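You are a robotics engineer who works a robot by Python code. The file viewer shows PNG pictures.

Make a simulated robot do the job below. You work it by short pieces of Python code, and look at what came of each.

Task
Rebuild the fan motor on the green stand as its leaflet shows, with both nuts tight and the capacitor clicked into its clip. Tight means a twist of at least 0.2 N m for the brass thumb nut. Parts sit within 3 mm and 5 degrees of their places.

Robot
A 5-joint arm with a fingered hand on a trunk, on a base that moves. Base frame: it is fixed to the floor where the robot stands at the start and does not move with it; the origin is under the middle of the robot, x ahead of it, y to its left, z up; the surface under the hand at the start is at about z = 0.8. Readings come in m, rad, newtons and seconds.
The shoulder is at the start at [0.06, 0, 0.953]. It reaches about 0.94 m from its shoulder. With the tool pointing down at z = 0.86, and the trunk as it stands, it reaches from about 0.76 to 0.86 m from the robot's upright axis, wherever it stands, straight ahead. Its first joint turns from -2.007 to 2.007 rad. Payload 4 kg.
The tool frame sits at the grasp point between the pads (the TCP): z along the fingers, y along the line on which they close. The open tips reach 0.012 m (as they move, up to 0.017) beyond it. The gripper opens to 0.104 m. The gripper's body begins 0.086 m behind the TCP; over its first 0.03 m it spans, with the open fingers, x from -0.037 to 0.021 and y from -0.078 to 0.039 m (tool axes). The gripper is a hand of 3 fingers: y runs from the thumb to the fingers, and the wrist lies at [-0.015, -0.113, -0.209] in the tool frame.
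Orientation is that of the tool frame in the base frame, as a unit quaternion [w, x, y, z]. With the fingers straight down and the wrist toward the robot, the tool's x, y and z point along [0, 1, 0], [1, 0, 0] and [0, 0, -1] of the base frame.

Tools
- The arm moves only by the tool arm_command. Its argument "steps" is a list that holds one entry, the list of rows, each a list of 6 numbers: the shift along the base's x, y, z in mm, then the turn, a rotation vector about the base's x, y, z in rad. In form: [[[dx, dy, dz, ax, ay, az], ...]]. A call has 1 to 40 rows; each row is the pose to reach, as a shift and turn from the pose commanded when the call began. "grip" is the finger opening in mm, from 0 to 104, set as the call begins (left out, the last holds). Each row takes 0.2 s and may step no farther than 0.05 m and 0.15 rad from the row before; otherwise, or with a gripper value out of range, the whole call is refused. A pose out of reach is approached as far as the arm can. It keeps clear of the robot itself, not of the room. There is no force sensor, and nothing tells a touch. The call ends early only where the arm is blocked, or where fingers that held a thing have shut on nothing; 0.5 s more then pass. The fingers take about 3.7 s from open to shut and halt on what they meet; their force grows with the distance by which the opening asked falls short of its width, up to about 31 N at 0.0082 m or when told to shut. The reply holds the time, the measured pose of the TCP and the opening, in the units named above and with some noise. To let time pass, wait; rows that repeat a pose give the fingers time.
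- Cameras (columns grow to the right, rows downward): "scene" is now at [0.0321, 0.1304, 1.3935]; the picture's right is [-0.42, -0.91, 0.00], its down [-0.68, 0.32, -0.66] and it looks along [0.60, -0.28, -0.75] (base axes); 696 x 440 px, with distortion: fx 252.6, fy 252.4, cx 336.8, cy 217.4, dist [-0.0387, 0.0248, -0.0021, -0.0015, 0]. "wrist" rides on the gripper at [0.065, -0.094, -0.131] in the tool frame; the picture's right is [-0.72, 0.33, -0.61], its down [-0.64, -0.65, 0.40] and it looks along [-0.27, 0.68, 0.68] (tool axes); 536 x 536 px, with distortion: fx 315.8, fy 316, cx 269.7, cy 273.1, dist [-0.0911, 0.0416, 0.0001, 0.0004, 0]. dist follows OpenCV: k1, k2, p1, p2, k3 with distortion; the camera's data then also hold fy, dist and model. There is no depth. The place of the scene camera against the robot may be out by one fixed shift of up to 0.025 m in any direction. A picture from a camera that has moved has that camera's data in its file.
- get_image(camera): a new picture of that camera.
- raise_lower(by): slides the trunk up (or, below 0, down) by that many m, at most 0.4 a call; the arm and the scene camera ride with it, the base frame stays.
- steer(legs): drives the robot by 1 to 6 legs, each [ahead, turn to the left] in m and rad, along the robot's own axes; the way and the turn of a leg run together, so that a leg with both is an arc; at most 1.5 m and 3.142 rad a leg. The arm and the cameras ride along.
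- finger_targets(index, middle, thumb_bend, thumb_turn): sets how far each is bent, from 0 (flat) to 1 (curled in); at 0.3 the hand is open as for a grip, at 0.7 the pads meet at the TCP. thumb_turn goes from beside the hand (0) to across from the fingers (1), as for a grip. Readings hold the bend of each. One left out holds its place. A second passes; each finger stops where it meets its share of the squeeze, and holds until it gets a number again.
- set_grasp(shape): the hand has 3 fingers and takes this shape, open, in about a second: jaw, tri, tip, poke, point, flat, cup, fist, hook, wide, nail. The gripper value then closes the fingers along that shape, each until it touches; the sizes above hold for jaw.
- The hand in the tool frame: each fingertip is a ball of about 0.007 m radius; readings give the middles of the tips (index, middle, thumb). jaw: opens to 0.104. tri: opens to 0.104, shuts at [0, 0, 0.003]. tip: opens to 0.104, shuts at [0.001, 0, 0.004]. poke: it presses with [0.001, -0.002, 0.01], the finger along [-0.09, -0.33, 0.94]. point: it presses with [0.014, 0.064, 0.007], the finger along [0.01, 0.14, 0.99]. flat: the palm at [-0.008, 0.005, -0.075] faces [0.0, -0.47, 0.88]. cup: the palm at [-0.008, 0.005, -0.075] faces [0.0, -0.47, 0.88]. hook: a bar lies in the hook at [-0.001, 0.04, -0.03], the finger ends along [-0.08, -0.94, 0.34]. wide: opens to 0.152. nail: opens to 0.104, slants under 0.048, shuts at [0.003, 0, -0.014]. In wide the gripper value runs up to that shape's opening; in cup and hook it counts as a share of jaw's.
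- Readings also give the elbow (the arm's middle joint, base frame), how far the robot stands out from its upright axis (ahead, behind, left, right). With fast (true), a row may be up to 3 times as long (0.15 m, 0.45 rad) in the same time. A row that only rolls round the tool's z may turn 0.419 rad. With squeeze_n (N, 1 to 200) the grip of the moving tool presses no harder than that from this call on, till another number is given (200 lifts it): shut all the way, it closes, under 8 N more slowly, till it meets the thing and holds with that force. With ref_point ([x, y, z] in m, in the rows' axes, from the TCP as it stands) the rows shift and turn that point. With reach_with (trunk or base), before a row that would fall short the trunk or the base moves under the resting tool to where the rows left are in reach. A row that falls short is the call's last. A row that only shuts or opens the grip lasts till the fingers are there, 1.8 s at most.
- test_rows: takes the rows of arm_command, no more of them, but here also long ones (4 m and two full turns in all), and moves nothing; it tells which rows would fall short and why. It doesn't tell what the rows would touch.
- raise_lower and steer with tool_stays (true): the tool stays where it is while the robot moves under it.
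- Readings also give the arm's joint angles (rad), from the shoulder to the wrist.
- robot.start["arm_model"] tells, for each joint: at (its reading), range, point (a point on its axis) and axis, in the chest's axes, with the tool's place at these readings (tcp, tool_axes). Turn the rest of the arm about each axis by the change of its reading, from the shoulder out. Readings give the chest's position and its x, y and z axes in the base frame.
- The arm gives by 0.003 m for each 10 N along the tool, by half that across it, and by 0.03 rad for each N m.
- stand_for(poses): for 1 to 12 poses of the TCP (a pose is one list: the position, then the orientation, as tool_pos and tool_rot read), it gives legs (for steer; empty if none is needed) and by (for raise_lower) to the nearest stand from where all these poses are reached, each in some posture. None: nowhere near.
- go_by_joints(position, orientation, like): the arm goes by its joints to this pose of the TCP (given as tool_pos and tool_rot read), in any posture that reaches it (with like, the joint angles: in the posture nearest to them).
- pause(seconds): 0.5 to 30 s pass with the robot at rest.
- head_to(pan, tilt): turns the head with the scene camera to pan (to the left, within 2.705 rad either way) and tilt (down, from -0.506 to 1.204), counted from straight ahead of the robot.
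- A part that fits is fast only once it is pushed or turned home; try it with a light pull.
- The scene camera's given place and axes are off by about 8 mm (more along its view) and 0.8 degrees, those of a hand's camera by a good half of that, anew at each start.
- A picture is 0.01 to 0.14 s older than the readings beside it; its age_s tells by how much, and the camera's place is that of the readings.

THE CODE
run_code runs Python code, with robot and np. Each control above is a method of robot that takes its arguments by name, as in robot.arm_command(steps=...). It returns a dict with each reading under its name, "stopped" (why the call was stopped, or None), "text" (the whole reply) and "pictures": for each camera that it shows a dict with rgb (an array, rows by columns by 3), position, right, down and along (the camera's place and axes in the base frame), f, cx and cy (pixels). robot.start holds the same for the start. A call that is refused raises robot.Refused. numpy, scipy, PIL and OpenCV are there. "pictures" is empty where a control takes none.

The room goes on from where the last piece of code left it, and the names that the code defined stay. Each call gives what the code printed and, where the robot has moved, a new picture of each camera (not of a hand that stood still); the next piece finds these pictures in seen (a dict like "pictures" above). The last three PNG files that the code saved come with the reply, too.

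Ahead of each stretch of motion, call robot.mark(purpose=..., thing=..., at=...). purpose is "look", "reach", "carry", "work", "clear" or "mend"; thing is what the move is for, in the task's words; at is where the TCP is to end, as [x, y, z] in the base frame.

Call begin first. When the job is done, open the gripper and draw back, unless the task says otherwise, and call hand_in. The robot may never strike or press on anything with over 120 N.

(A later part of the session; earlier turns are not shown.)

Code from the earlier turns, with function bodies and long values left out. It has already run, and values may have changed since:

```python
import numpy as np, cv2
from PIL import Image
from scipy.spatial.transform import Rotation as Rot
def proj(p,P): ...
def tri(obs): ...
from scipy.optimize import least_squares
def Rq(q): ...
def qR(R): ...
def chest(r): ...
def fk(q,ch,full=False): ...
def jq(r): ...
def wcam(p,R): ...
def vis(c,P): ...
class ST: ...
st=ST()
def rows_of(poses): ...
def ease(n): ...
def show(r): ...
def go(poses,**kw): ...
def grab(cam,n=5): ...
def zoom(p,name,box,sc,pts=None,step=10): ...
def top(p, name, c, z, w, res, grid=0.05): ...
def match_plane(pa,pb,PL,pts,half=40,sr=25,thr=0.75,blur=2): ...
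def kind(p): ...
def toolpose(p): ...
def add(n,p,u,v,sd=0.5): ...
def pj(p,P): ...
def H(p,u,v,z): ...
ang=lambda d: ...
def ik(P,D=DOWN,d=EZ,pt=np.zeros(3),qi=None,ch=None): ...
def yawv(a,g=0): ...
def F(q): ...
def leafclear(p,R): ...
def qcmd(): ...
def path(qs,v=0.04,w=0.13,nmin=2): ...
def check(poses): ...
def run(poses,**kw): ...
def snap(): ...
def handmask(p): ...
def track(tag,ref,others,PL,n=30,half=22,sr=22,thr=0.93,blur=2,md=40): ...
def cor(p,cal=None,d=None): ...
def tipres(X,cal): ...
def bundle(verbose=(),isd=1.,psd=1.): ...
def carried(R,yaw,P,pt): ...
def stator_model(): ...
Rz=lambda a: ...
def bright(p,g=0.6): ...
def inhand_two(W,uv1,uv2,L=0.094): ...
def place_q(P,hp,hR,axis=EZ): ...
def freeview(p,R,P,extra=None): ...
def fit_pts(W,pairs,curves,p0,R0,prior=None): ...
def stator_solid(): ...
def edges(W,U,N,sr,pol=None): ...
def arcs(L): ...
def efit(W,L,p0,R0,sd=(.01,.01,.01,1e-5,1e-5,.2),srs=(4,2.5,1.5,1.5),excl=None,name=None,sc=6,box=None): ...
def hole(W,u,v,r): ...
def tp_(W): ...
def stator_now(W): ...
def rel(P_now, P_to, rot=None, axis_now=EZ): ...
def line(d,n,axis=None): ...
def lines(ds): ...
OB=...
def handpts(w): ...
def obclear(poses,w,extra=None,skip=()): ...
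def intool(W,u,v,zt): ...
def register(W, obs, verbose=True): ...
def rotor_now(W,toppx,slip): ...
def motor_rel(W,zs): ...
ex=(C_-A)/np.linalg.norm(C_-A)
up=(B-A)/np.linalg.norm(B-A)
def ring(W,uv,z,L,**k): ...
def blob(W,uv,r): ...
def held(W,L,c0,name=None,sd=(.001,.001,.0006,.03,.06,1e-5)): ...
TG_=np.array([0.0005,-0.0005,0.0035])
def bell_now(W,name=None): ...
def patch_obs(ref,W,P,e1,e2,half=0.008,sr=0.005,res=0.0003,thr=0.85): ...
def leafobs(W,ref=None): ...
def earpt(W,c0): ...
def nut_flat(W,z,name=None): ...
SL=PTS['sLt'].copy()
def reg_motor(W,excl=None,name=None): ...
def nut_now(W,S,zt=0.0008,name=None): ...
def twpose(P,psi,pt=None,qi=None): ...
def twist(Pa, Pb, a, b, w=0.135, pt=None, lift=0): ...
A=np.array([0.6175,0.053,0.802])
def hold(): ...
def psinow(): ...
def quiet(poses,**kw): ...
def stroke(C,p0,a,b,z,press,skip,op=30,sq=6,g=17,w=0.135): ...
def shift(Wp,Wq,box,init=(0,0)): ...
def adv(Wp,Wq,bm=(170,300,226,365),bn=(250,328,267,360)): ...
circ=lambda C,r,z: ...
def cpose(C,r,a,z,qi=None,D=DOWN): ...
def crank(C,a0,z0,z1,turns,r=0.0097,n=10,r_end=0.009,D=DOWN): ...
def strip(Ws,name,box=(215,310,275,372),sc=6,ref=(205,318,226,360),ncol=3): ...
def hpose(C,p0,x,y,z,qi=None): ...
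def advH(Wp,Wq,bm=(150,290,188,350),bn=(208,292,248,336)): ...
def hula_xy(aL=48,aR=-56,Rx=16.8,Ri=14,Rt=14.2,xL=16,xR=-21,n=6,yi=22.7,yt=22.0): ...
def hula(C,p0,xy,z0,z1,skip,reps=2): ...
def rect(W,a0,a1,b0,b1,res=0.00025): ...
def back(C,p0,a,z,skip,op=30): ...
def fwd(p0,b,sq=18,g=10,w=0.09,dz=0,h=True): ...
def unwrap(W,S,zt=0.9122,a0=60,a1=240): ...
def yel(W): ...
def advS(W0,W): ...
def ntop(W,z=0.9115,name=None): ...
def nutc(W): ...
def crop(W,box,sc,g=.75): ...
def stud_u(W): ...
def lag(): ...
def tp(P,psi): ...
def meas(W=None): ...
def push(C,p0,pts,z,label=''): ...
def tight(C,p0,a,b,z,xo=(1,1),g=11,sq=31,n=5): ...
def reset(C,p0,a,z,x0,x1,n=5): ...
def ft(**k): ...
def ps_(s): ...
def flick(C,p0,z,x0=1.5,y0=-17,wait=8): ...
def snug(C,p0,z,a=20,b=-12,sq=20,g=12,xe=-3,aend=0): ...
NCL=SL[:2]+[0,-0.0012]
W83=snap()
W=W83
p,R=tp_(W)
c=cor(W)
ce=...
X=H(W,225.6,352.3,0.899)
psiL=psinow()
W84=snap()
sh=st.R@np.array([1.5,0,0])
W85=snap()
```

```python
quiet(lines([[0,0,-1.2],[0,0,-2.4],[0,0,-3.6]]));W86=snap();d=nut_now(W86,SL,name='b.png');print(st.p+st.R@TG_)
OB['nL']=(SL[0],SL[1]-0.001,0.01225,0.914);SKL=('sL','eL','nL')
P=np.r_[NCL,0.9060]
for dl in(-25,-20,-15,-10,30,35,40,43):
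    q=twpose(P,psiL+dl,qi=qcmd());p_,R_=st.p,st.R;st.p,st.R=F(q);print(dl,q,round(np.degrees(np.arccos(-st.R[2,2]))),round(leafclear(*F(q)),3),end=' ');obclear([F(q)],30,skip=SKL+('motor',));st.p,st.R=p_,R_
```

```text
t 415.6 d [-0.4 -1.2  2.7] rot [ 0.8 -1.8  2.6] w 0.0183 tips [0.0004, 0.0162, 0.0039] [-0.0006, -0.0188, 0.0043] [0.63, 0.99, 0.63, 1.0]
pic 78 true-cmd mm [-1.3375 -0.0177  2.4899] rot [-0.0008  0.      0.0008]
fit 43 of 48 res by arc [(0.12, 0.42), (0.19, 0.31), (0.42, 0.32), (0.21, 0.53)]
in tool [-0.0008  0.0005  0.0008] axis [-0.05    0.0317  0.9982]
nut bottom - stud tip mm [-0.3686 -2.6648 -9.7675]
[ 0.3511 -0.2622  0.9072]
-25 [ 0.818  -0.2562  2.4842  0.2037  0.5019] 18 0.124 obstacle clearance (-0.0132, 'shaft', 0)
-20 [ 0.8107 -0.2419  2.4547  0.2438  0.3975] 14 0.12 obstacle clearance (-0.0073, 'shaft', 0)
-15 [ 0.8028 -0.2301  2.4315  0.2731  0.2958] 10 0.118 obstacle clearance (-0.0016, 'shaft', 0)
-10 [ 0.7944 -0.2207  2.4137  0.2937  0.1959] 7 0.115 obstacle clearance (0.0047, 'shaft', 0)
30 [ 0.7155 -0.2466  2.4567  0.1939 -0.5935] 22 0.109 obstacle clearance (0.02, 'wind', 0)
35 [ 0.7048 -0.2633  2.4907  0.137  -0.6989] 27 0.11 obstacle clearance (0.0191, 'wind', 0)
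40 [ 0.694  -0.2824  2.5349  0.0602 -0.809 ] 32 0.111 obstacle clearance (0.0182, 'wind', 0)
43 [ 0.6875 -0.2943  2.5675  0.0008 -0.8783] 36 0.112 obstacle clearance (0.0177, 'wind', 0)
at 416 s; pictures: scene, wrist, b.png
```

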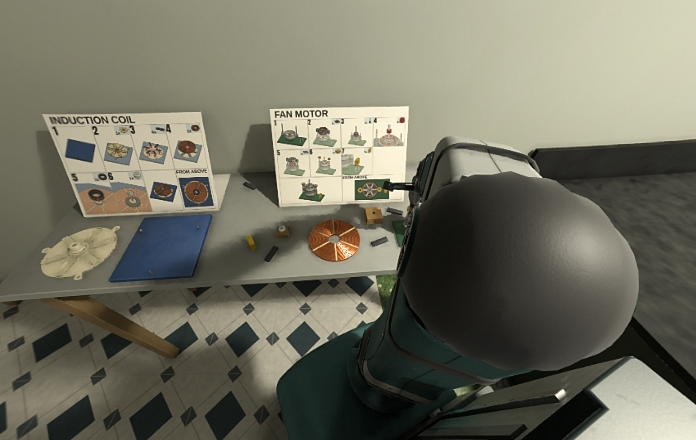

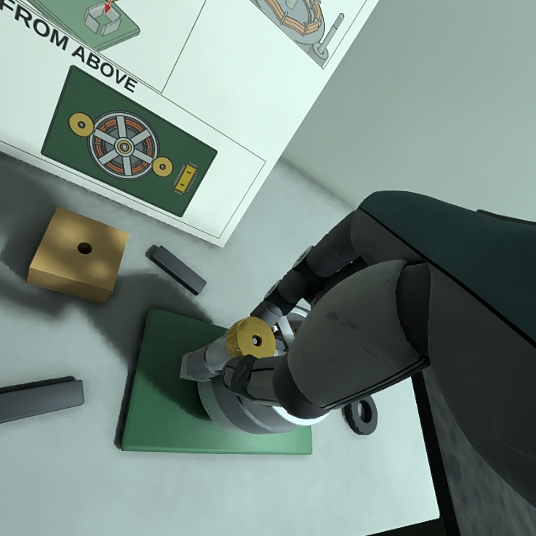

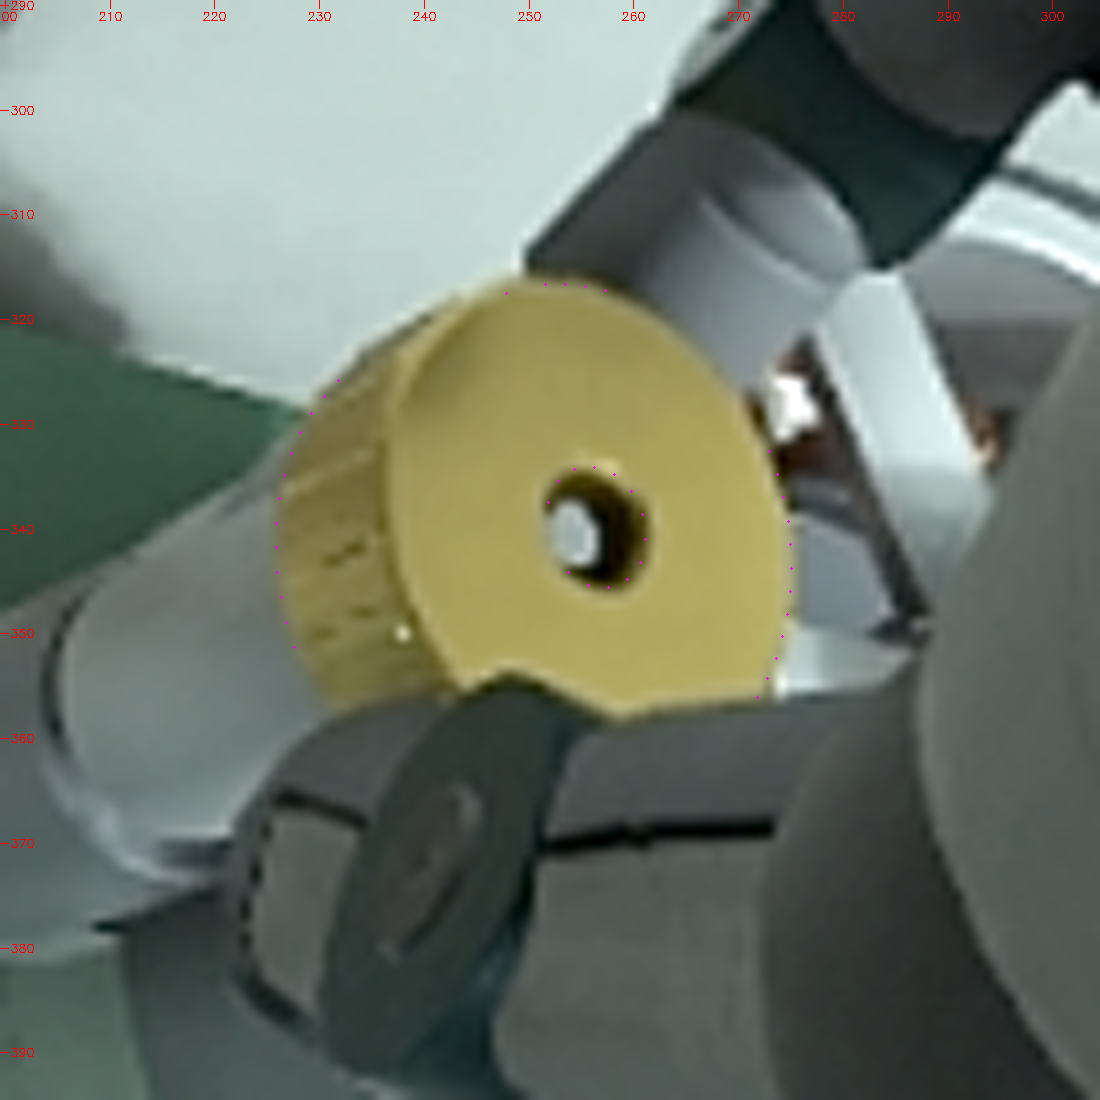

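```python
NCL=np.array([0.3505,-0.2626]);SLn=np.array([0.3503,-0.2624,0.9122])
ps=twist(st.p+st.R@TG_,np.r_[NCL,0.9081],psiL,psiL-9,w=.09);robot.mark(purpose='work',thing='second brass thumb nut',at=list(map(float,ps[-1][0])));quiet(ps)
LA=[]
for i in range(2):
    LA.append(back(NCL,psiL,38,0.9093,SKL));Wb=fwd(psiL,-9,sq=8,g=16,w=.135,dz=-0.0012)
LB=[back(NCL,psiL,20,0.9088,SKL)]
strip(LA,'a.png',box=(195,305,280,375),ncol=2,sc=7,ref=None);zoom(LB[0],'b.png',(190,290,305,395),9)
```

```text
t 416.9 d [-0.4  0.1  0.7] rot [-0.9  3.3  6.4] w 0.0197 tips [0.0004, 0.0162, 0.0039] [0.0004, -0.0194, 0.0034] [0.62, 1.0, 0.62, 1.0]
obstacle clearance (0.0032, 'motor', 0)
t 419.9 d [0.1 0.7 1. ] rot [0.1 3.6 0.4] w 0.029 tips [-0.0004, 0.0226, 0.0042] [0.0002, -0.0229, 0.0026] [0.58, 0.93, 0.59, 1.0]
t 422.8 d [-1.1  1.7  2.3] rot [1.8 1.9 4. ] w 0.0195 tips [-0.0007, 0.0158, 0.0038] [0.0006, -0.0171, 0.0026] [0.63, 1.0, 0.63, 1.0]
[-1.5  3.9 -4.7  4.5 -1.3]
obstacle clearance (0.0032, 'motor', 0)
t 425.7 d [-0.8 -0.  -0.2] rot [ 3.  -0.4 -2.9] w 0.0282 tips [0.0001, 0.0223, 0.0053] [0.0001, -0.0232, 0.0033] [0.57, 0.93, 0.59, 1.0]
t 428.6 d [-0.7  0.4  0.9] rot [1.1 3.9 4. ] w 0.0201 tips [0.0, 0.0153, 0.0036] [-0.0005, -0.019, 0.0029] [0.62, 1.0, 0.61, 1.0]
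[-1.4  2.2 -2.9  0.5 -3.5]
obstacle clearance (0.0032, 'motor', 0)
t 431.0 d [-0.5 -0.2  0.7] rot [-2.1  6.5  5.7] w 0.0308 tips [-0.0001, 0.0222, 0.004] [-0.0006, -0.0232, 0.0031] [0.58, 0.93, 0.58, 1.0]
at 431 s; pictures: scene, wrist, a.png, b.png
```

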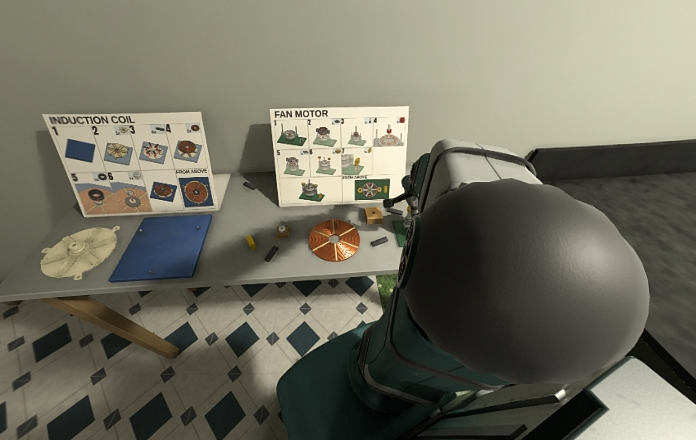

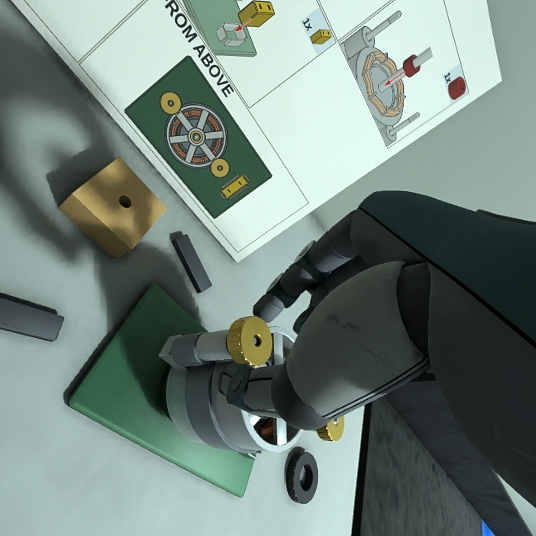

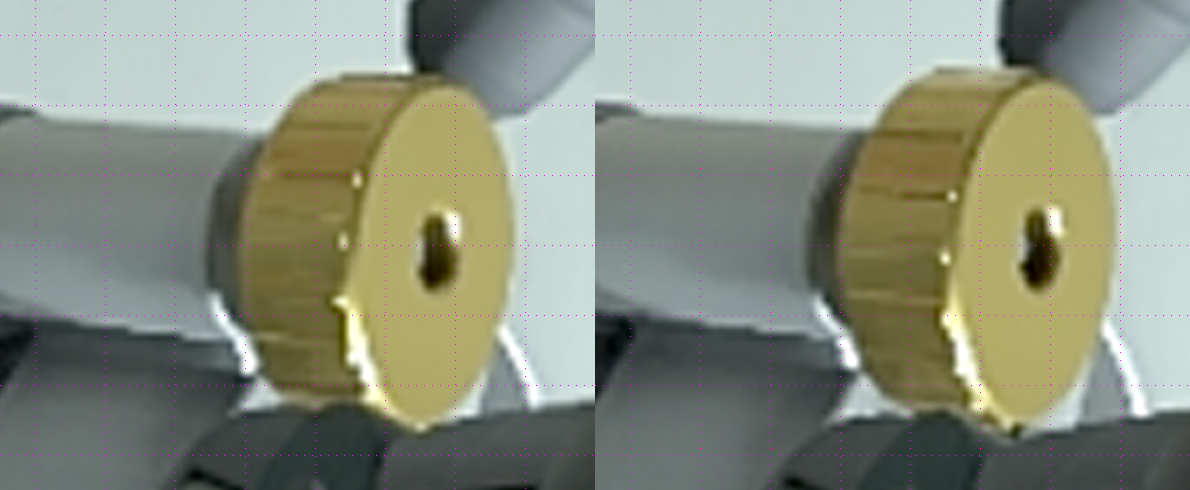

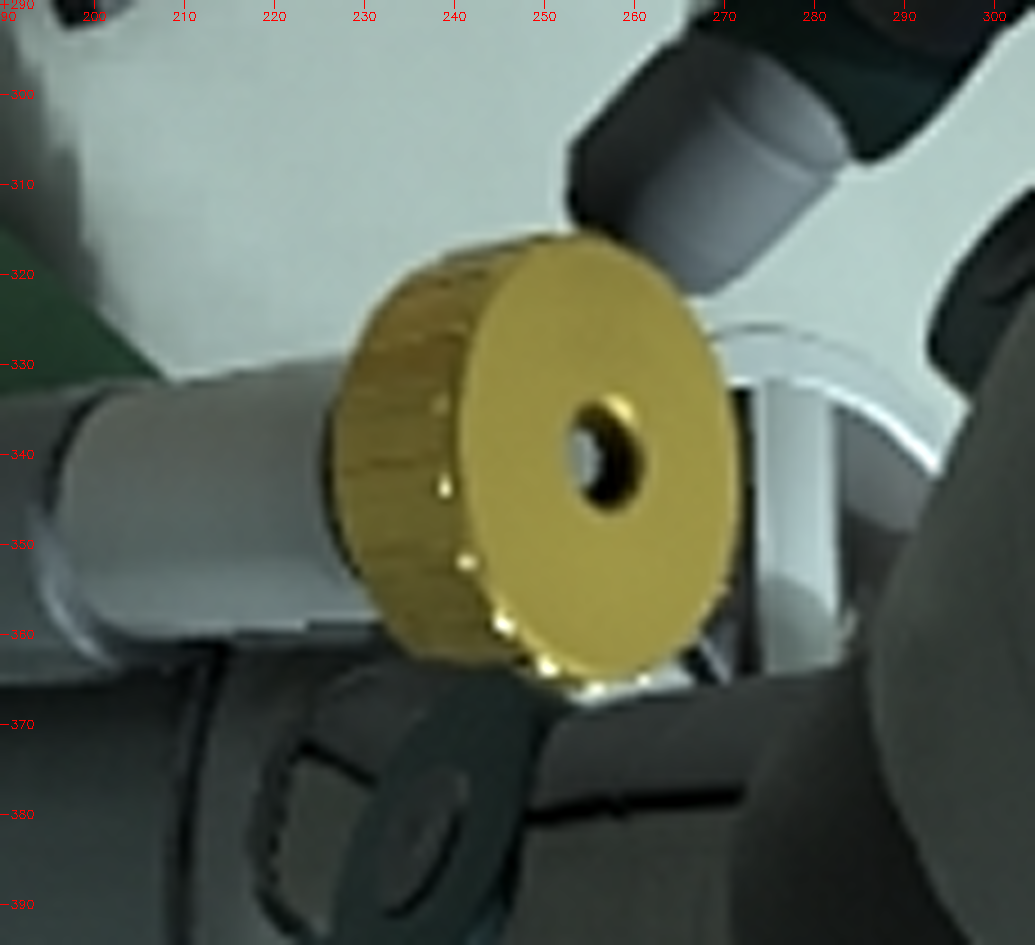

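```python
xy=hula_xy(aL=56,aR=-56,Rx=13.0,Ri=12.0,Rt=12.2,xL=19,xR=-19,n=5);xy=xy[:7]+[(18,9),(18,-9)]+xy[8:];print(np.round(xy,1))
pL=psiL+20;q=qcmd()
ps=[hpose(NCL,pL,x,y,0.9086,q) for x,y in [(-8,0),(-16,2)]+xy+xy]
assert obclear(ps,30,skip=SKL)>0.002 and check(ps)
robot.mark(purpose='work',thing='second brass thumb nut',at=list(map(float,ps[-1][0])));quiet(ps,squeeze_n=12);LH=[grab('wrist',3)]
LH.append(hula(NCL,pL,xy,0.9084,0.9078,SKL))
strip(LH,'a.png',box=(175,280,260,350),ncol=2,sc=7,ref=None)
```

```text
[[-18.   11.2]
 [-10.8  15.2]
 [ -7.2  11.8]
 [ -2.5  10. ]
 [  2.5  10. ]
 [  7.2  11.8]
 [ 10.8  15.2]
 [ 18.    9. ]
 [ 18.   -9. ]
 [ 10.8 -16. ]
 [  7.2 -12.7]
 [  2.5 -10.9]
 [ -2.5 -10.9]
 [ -7.2 -12.7]
 [-10.8 -16. ]
 [-18.  -12. ]
 [-19.    0. ]]
obstacle clearance (0.0004, 'hub', 34)
Traceback (most recent call last):
  File "code163", line 4, in <module>
    assert obclear(ps,30,skip=SKL)>0.002 and check(ps)
           ^^^^^^^^^^^^^^^^^^^^^^^^^^^^^^^^^^^^^^^^^^^
AssertionError
at 431 s; pictures: none, as the robot has not moved
```

```python
handpts_jaw=handpts
def handpts(w):
    Hh=handpts_jaw(w)
    if st.r['shape']!='tip': return Hh
    ch=np.array([(-.015,.028,-.08),(-.014,.038,-.035),(-.011,.012,-.026),(-.009,-.004,-.047)]);m=np.array([np.r_[[np.interp(t,range(4),ch[:,i]) for i in range(3)],.0105] for t in np.linspace(0,3,13)])
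    ix=Hh[:13].copy();ix[:,0]-=np.linspace(.006,0,13);return np.vstack([ix,m,Hh[26:]])
assert obclear(ps,30,skip=SKL)>0.002 and check(ps);obclear(ps,30,skip=SKL+('motor',))
robot.mark(purpose='work',thing='second brass thumb nut',at=list(map(float,ps[-1][0])));quiet(ps,squeeze_n=12);LH=[grab('wrist',3)]
LH.append(hula(NCL,pL,xy,0.9084,0.9078,SKL))
strip(LH,'a.png',box=(175,280,260,350),ncol=2,sc=7,ref=None)
```

```text
obstacle clearance (0.005, 'motor', 1)
36 rows; every row is in reach ; leaflet clearance 0.096 minz 0.9121
obstacle clearance (0.0103, 'shaft', 35)
t 438.7 d [-0.6  0.2  0.8] rot [-3.5 -1.1  2.7] w 0.0295 tips [-0.0003, 0.0198, 0.0038] [-0.0006, -0.0232, 0.0031] [0.6, 0.93, 0.58, 1.0]
obstacle clearance (0.0042, 'motor', 33)
t 446.0 d [0.4 0.4 0.8] rot [0.3 3.8 1.9] w 0.0304 tips [-0.0003, 0.0198, 0.0038] [-0.0006, -0.0232, 0.0031] [0.6, 0.93, 0.58, 1.0]
at 446 s; pictures: scene, wrist, a.png
```

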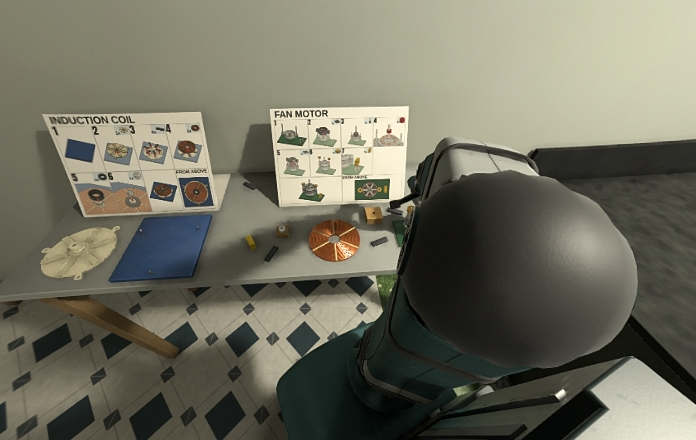

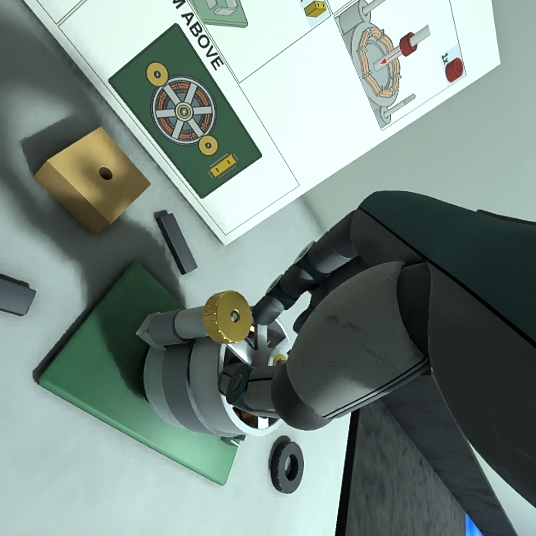

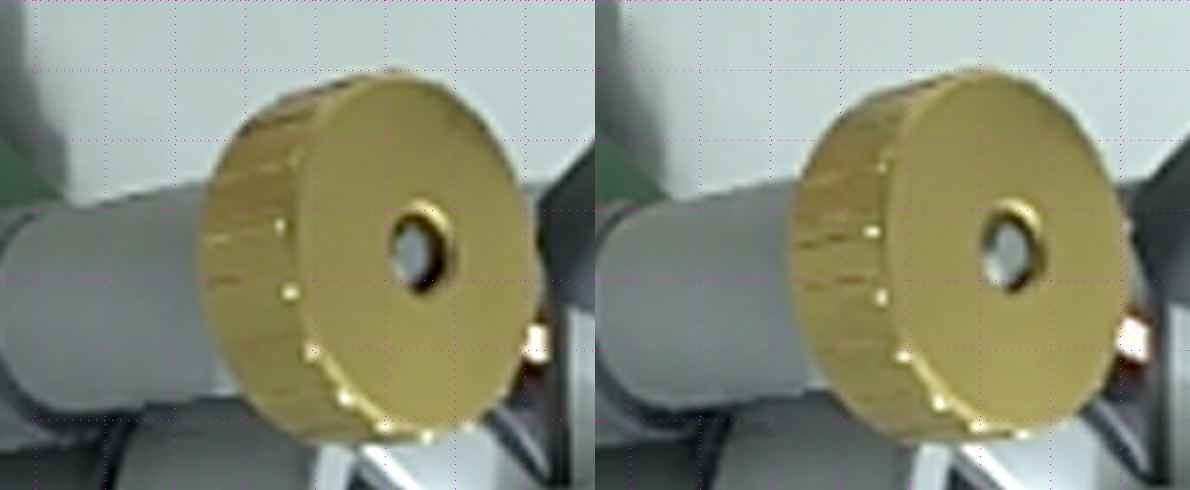

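```python
for z0,z1 in((0.9078,0.9072),(0.9072,0.9066),(0.9066,0.9062)): LH.append(hula(NCL,pL,xy,z0,z1,SKL))
strip(LH,'a.png',box=(195,285,260,350),ncol=3,sc=6,ref=(130,305,170,350));strip(LH,'b.png',box=(222,303,248,329),ncol=3,sc=14,ref=(130,305,170,350))
def advL(W0,W):
    e=shift(W0,W,(165,305,200,345));n=shift(yel(W0),yel(W),(198,288,258,347),init=e);print(e,n,round((e-n)[0]/1.55,2))
for W in LH[1:]: advL(LH[0],W)
```

```text
obstacle clearance (0.0036, 'motor', 33)
t 453.3 d [-1.3  0.1  0.4] rot [-5.4 -2.1  3. ] w 0.0284 tips [-0.0003, 0.0198, 0.0038] [-0.0006, -0.0232, 0.0031] [0.6, 0.93, 0.59, 1.0]
obstacle clearance (0.003, 'motor', 33)
t 460.5 d [-1.   0.3  1.3] rot [-0.4  1.1  2.3] w 0.031 tips [0.0005, 0.0202, 0.0033] [-0.0006, -0.0232, 0.0031] [0.6, 0.93, 0.58, 1.0]
obstacle clearance (0.0026, 'motor', 33)
t 467.8 d [-0.7 -0.1 -0.7] rot [-2.1  0.   2.5] w 0.0289 tips [0.0007, 0.0205, 0.0042] [0.0003, -0.0219, 0.0027] [0.6, 0.93, 0.59, 1.0]
[ 0.5212 -0.6712] [-0.601  -0.3118] 0.72
[ 1.3881 -0.8828] [-0.0794 -1.0617] 0.95
[ 0.9083 -0.3547] [-1.0981 -0.0187] 1.29
[ 2.6667 -1.1429] [ 1.6865 -0.6572] 0.63
at 468 s; pictures: scene, wrist, a.png, b.png
```

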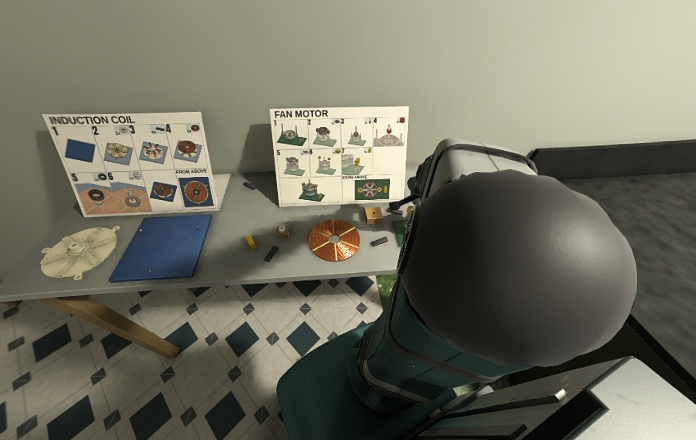

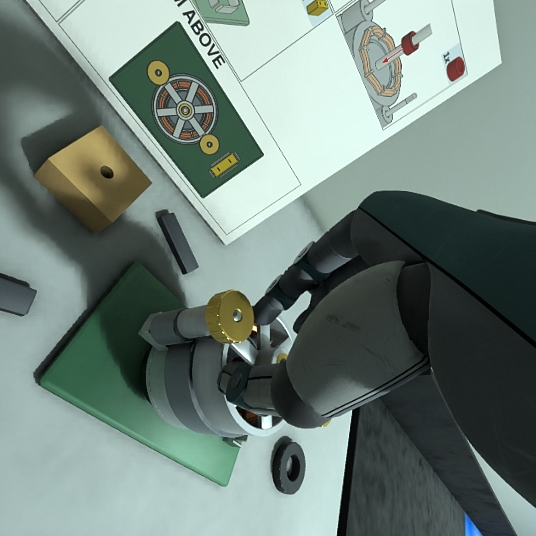

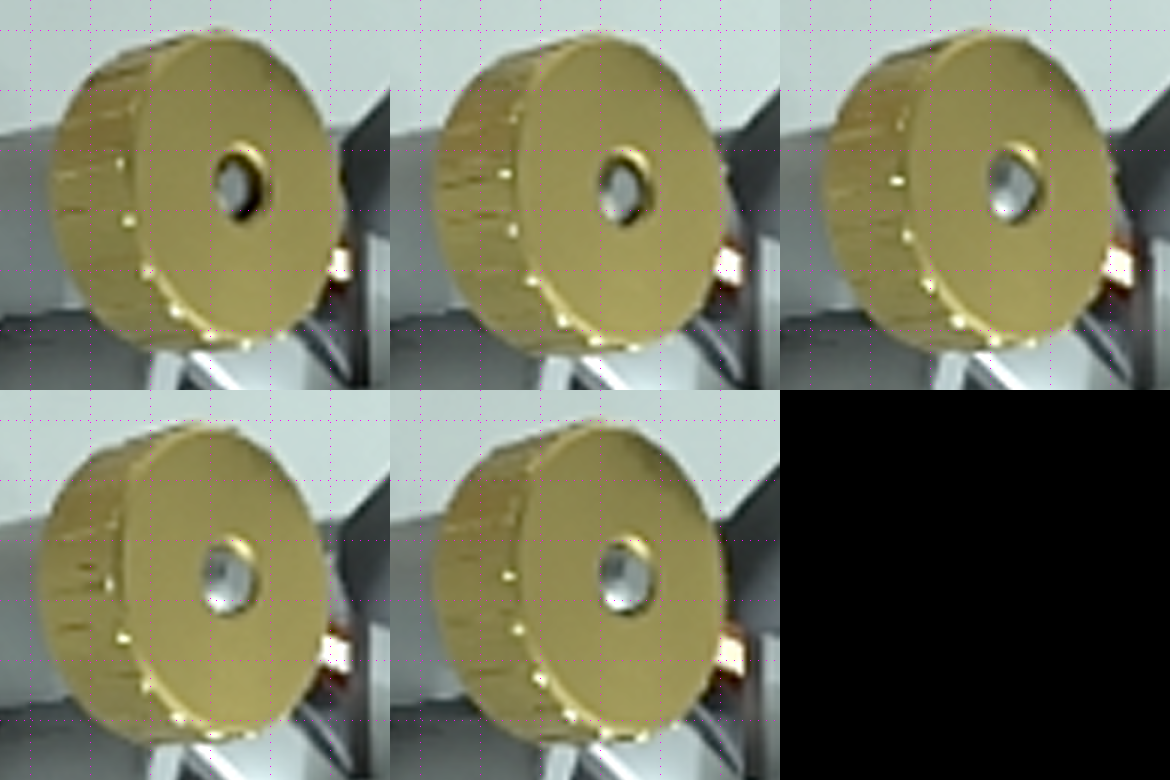

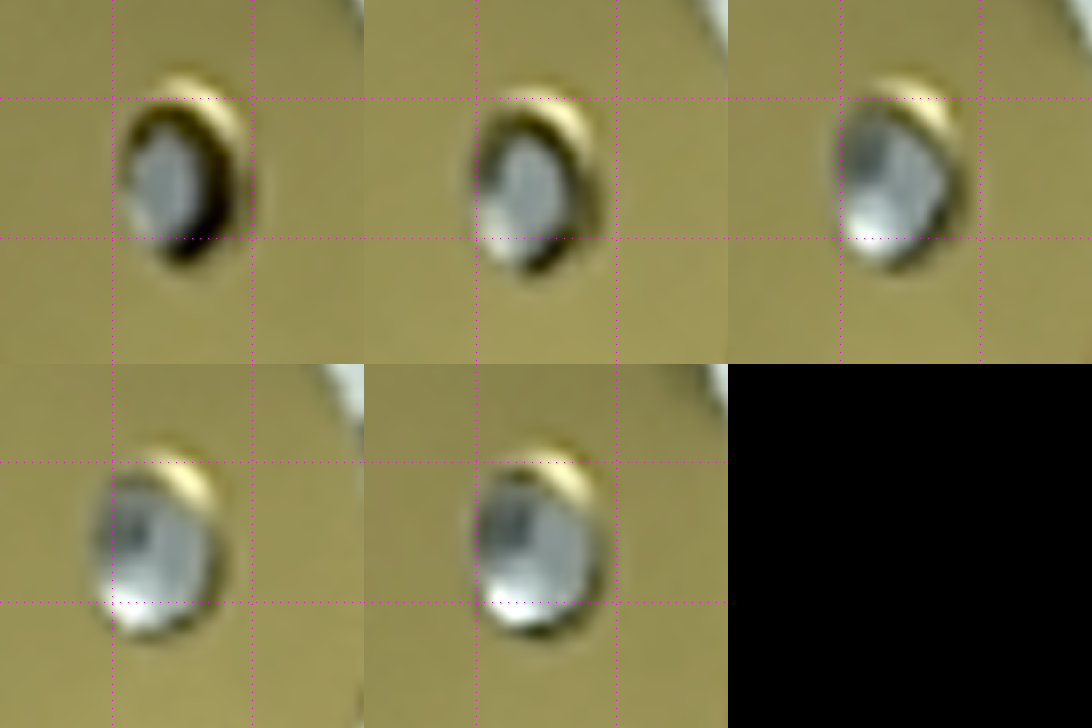

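```python
q=qcmd();ZL=0.9060
ps=[hpose(NCL,psiL+20+18*s,-19*max(0,1-s/0.85),0,ZL,q) for s in[.1,.3,.5,.7,.9,1]];assert obclear(ps,30,skip=SKL)>0.001
robot.mark(purpose='work',thing='second brass thumb nut',at=list(map(float,ps[-1][0])));quiet(ps);LT=[grab('wrist',3)];LE=[]
for b in(4,-9):
    LE.append(fwd(psiL,b,sq=15,g=12,w=.14,dz=-0.0004));LT.append(back(NCL,psiL,38,ZL,SKL))
Image.fromarray(np.vstack([unwrap(W,SLn,zt=0.9110,a0=20,a1=200) for W in LT])).save('a.png')
strip(LT,'b.png',box=(215,310,280,372),ncol=3,sc=6,ref=(190,315,225,355));strip(LT,'c.png',box=(246,328,270,352),ncol=4,sc=12,ref=(250,330,272,352))
```

```text
obstacle clearance (0.0024, 'motor', 0)
t 469.5 d [-0.5 -1.1 -0.7] rot [-3.   1.4  2.5] w 0.0292 tips [-0.0005, 0.0216, 0.0036] [0.0003, -0.0219, 0.0027] [0.58, 0.93, 0.59, 1.0]
t 471.9 d [ 0.3  0.3 -0.9] rot [-1.  -3.3  2.7] w 0.0203 tips [0.0001, 0.0148, 0.004] [-0.001, -0.0188, 0.0023] [0.64, 1.0, 0.62, 1.0]
[-2.2  2.8  1.1 -6.3  0.8]
obstacle clearance (0.0034, 'motor', 0)
t 474.5 d [-0.1 -0.7 -0.2] rot [-4.9 -2.9  2.3] w 0.0315 tips [0.0005, 0.0223, 0.0043] [-0.0004, -0.0233, 0.0028] [0.58, 0.93, 0.58, 1.0]
t 477.7 d [0.4 0.5 0.8] rot [2.4 0.2 2. ] w 0.0199 tips [0.0013, 0.0147, 0.0038] [0.0003, -0.0185, 0.0021] [0.64, 1.0, 0.62, 1.0]
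[-2.   5.3 -3.4  1.  -0.3]
obstacle clearance (0.0019, 'motor', 1)
t 480.8 d [-1.  -0.8  0.9] rot [ 0.2  2.9 -2.3] w 0.0298 tips [-0.0001, 0.0218, 0.0035] [-0.0009, -0.0233, 0.0034] [0.57, 0.93, 0.58, 1.0]
at 481 s; pictures: scene, wrist, a.png, b.png, c.png
```

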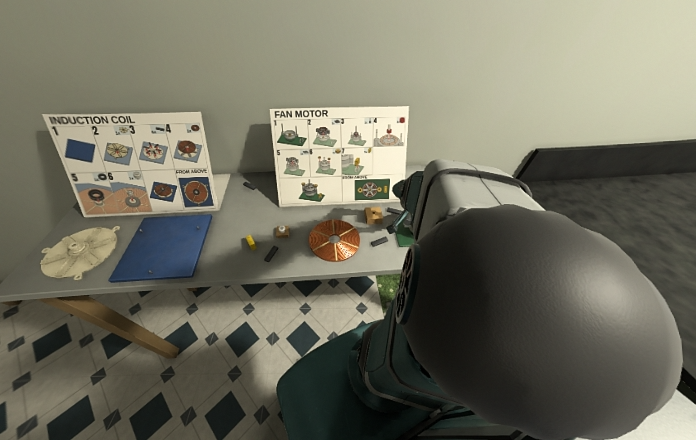

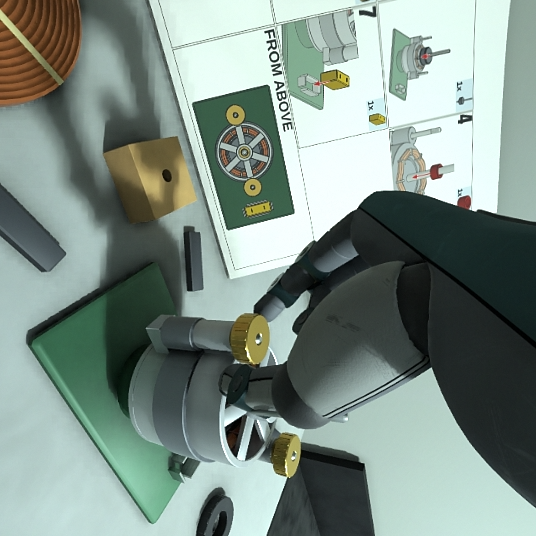

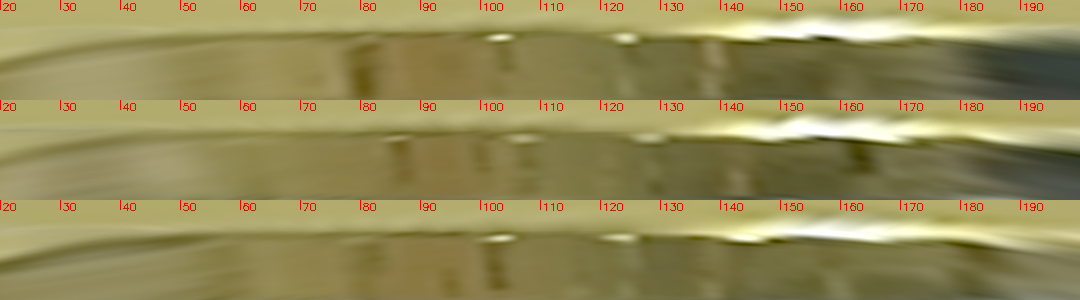

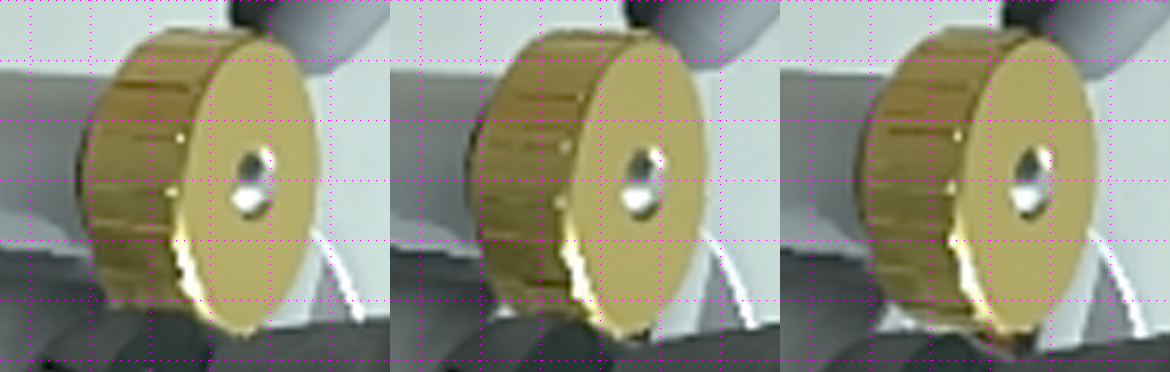

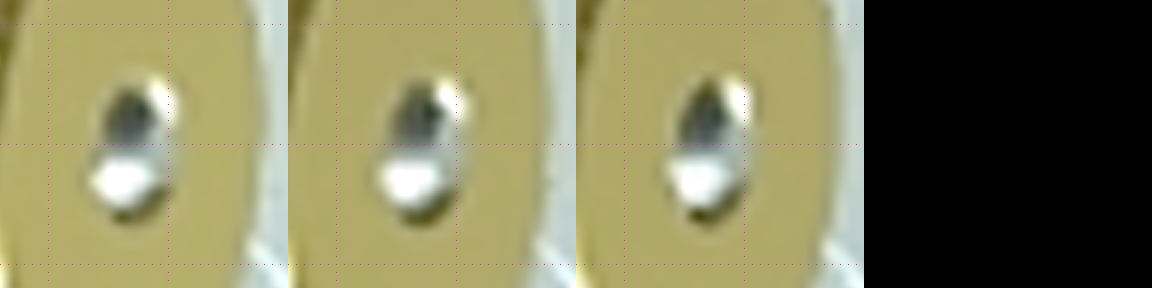

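```python
Image.fromarray(np.hstack([crop(LT[-1],(210,305,280,375),8),crop(LT[-1],(245,420,315,490),8)])).save('c.png')
seq=[LT[-1]]
for k,b in enumerate([30,22,14]):
    seq.append(fwd(psiL,b,sq=15,g=12,w=.14,h=(k==0)))
Image.fromarray(np.vstack([unwrap(W,SLn,zt=0.9110,a0=20,a1=200) for W in seq])).save('a.png')
```

```text
t 482.7 d [ 0.1 -1.1 -0. ] rot [-0.1  2.3  4.8] w 0.0184 tips [0.0001, 0.0157, 0.004] [-0.0023, -0.0178, 0.0027] [0.63, 0.99, 0.62, 1.0]
[ 0.8  5.8 -3.7 -2.7 -5.8]
t 483.8 d [ 0.4 -0.7  0.2] rot [-6.   1.9  5.6] w 0.0185 tips [0.0001, 0.0157, 0.004] [-0.0028, -0.0184, 0.0032] [0.63, 1.0, 0.62, 1.0]
[-1.5  6.  -1.4 -6.3 -7.1]
t 484.8 d [-0.7 -2.   2.1] rot [-1.3 -4.1 -1.1] w 0.0175 tips [0.0001, 0.0157, 0.004] [-0.0014, -0.0185, 0.0025] [0.63, 1.0, 0.62, 1.0]
[ 2.9  4.8 -3.  -4.  -3.5]
at 485 s; pictures: scene, wrist, c.png, a.png
```

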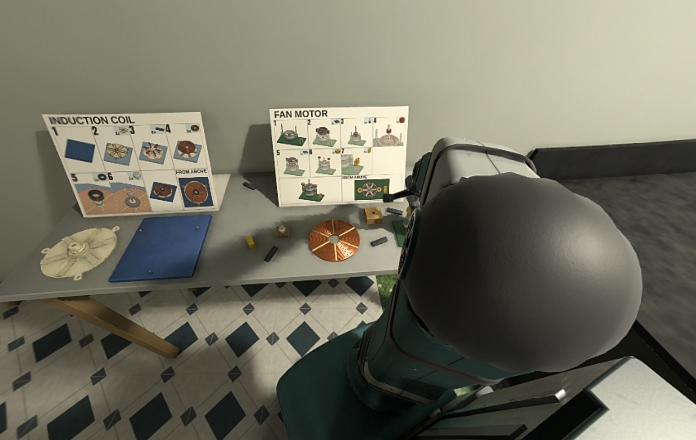

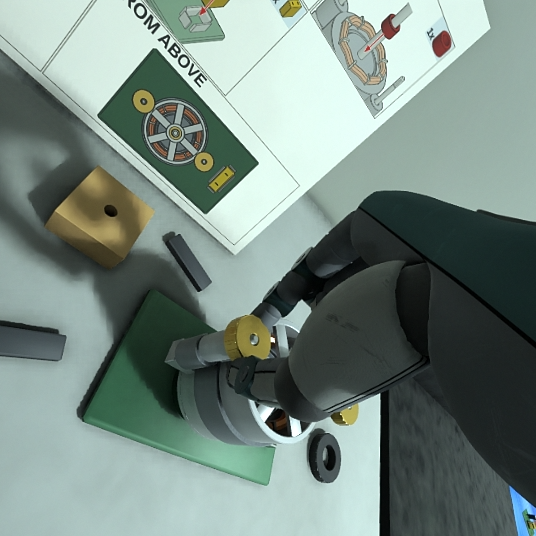

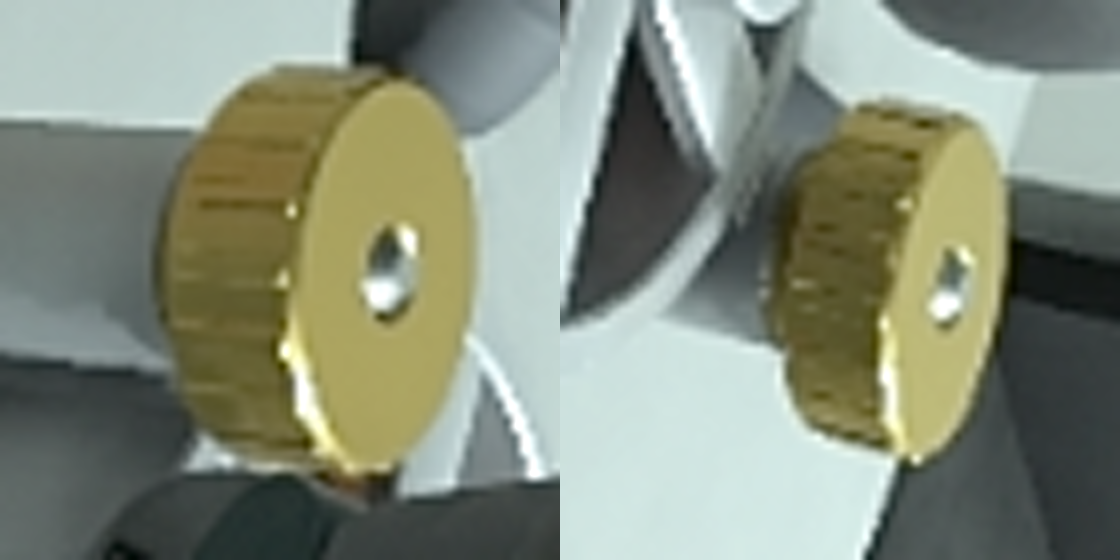

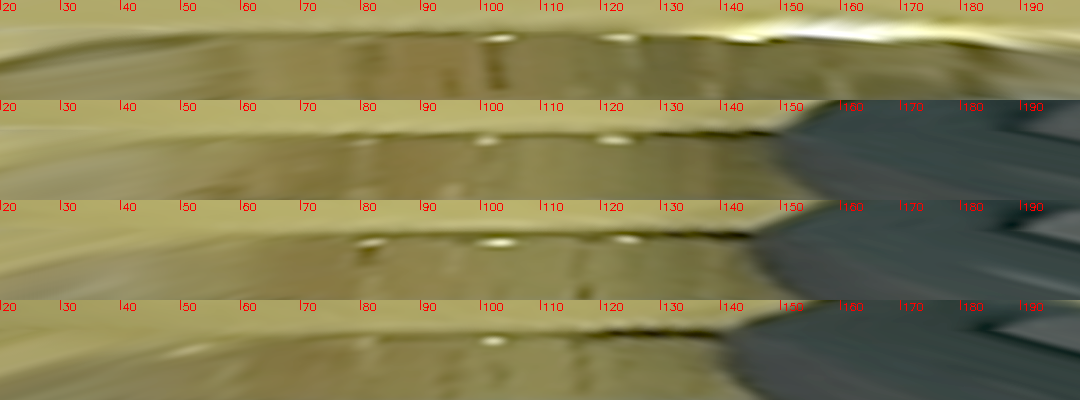

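```python
seq=seq[-1:]
for k,b in enumerate([7,0,-7]):
    seq.append(fwd(psiL,b,sq=31,g=7,w=.14,h=(k==0),dz=-0.0007*(k==0)))
    if st.r['width']<0.012: break
Image.fromarray(np.vstack([unwrap(W,SLn,zt=0.9110,a0=20,a1=200) for W in seq])).save('a.png')
strip(seq,'b.png',box=(210,295,290,395),ncol=2,sc=6,ref=None)
```

```text
t 486.1 d [-0.8 -1.9  2.7] rot [-1.6 -1.6 -0.4] w 0.0138 tips [0.0004, 0.0138, 0.0031] [-0.0039, -0.0162, 0.0021] [0.64, 1.0, 0.62, 1.0]
[ 4.  -1.7 -2.8  1.2 -4.8]
t 487.2 d [-0.7 -1.5  2.6] rot [-6.3  1.   4.4] w 0.0137 tips [0.0004, 0.0138, 0.0031] [-0.005, -0.0162, 0.0018] [0.63, 1.0, 0.62, 1.0]
[ 3.  -3.6  1.3 -2.3 -9.6]
t 488.3 d [-1.3 -1.3  1.2] rot [-8.6  3.3  8.6] w 0.0141 tips [0.0007, 0.0158, 0.0042] [-0.0063, -0.0152, 0.0017] [0.63, 1.0, 0.62, 1.0]
[  2.6  -3.   -2.4   2.8 -13.1]
at 488 s; pictures: scene, wrist, a.png, b.png
```

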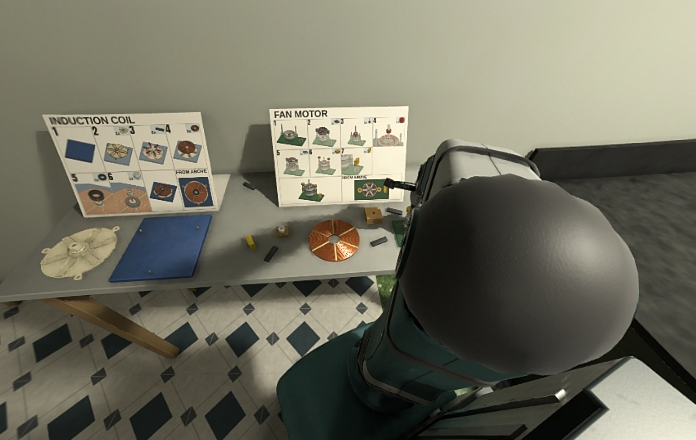

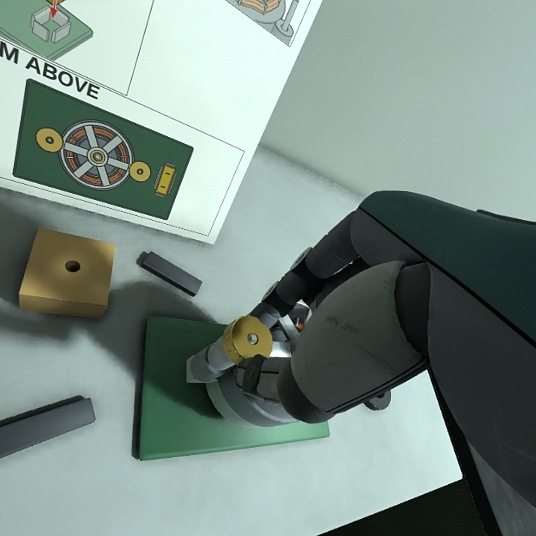

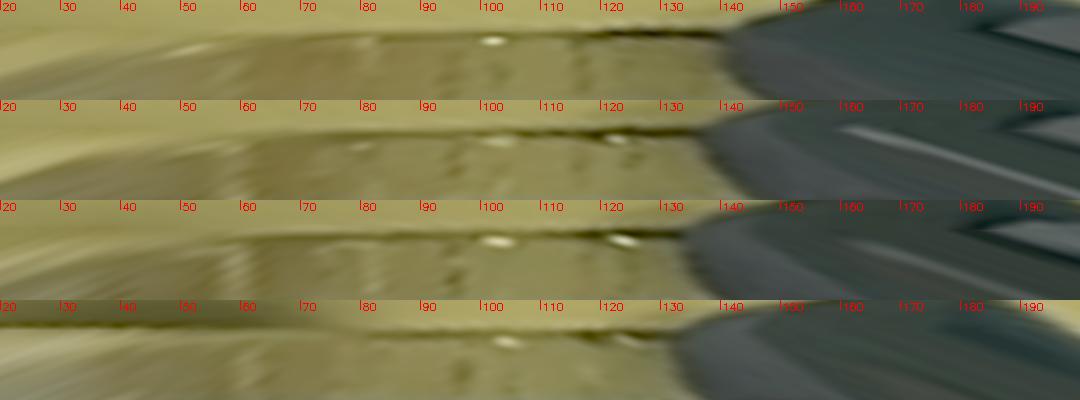

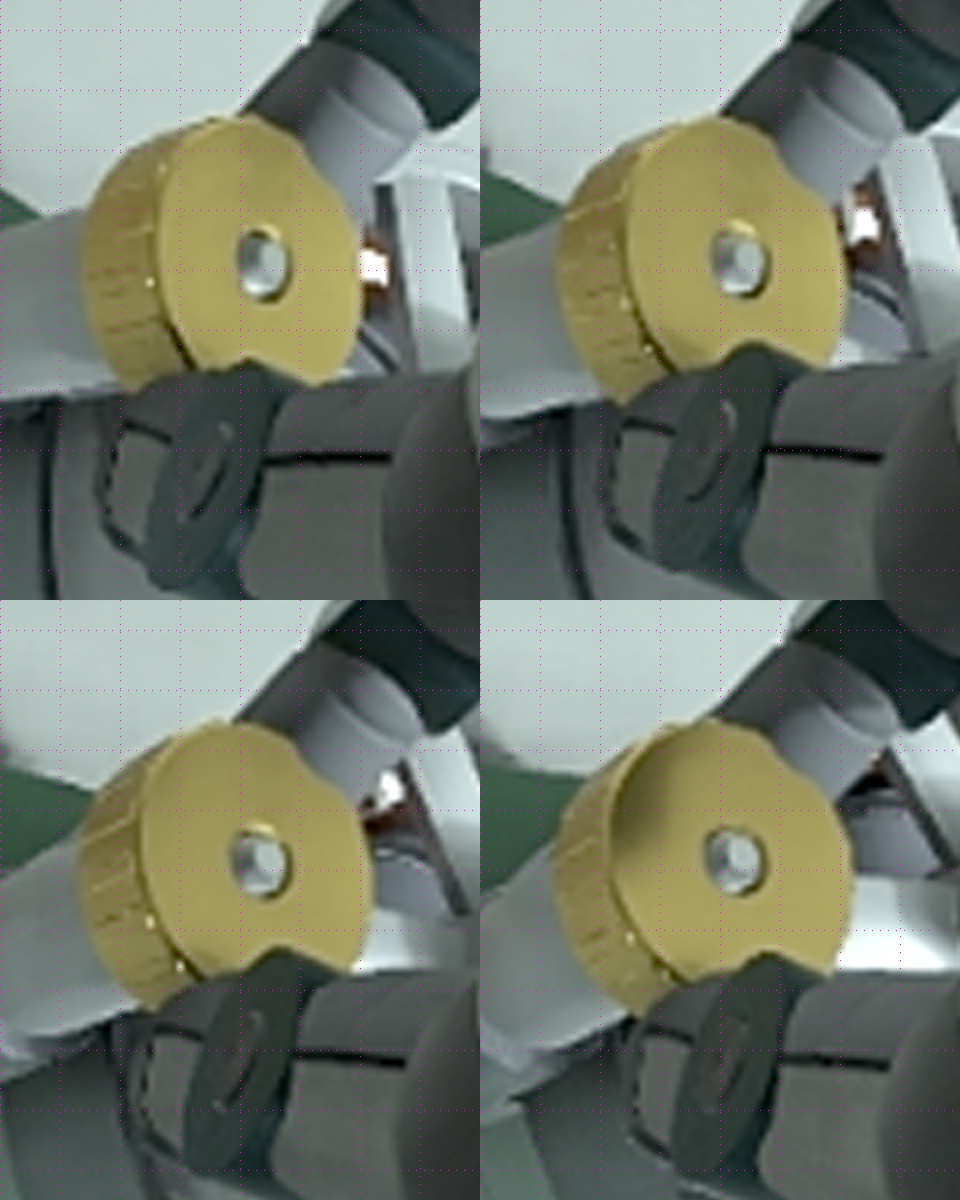

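```python
robot.mark(purpose='clear',thing='second brass thumb nut',at=list(map(float,st.p)))
j0=jq(st.r);quiet(hold(),grip=30);Wo=grab('wrist',3);print(np.round((jq(st.r)-j0)*1e3,1),np.round((jq(st.r)-qcmd())*1e3,1))
def springback(Wa,Wb,boxes):
    c=cor(Wa);p,R=tp_(Wa);P=[];S=[]
    for b,z in boxes:
        u,v=(b[0]+b[2])/2,(b[1]+b[3])/2
        if z=='leaf':
            X=H(Wa,u,v,0.5);o=np.array(c['position']);n=np.cross(ex,up);X=o+(X-o)*((A-o)@n)/((X-o)@n)
        else: X=H(Wa,u,v,z)
        P.append(X);S.append(shift(Wa,Wb,b))
    P=np.array(P);S=np.array(S);U=pj(c,P)
    f=lambda x:np.r_[((pj(c,p+Rot.from_rotvec(-x[3:]).apply(P-p-x[:3]))-U-S)/0.08).ravel(),x[:3]/0.003,x[3:]/0.02]
    r=least_squares(f,np.zeros(6),x_scale=1e-3);print('hand moved mm (tool axes)',np.round(R.T@r.x[:3]*1e3,2),'turned mrad (base)',np.round(r.x[3:]*1e3,1),'tool',np.round(R.T@r.x[3:]*1e3,1),'res',np.round(np.abs(r.fun[:-6]).max()*.08,2))
springback(seq[-1],Wo,[((30,120,70,160),'leaf'),((150,160,190,205),'leaf'),((195,222,225,250),.803),((55,250,90,282),.83),((135,245,205,300),.806),((60,390,100,430),.806),((125,435,160,468),.806),((182,350,205,388),.85),((305,425,340,445),.806),((225,20,275,45),'leaf')])
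```

```text
t 490.2 d [-0.5  0.9  0.6] rot [-2.1  3.5  2.5] w 0.0309 tips [-0.0002, 0.022, 0.0046] [0.0001, -0.0229, 0.0034] [0.58, 0.93, 0.58, 1.0]
[0. 4. 2. 0. 9.] [-0.9  1.7  2.2 -0.5 -2.1]
hand moved mm (tool axes) [ 1.36 -0.29  1.44] turned mrad (base) [ 5.7 -2.5 -5.7] tool [2.4 5.5 5.9] res 0.4
at 490 s; pictures: scene, wrist
```

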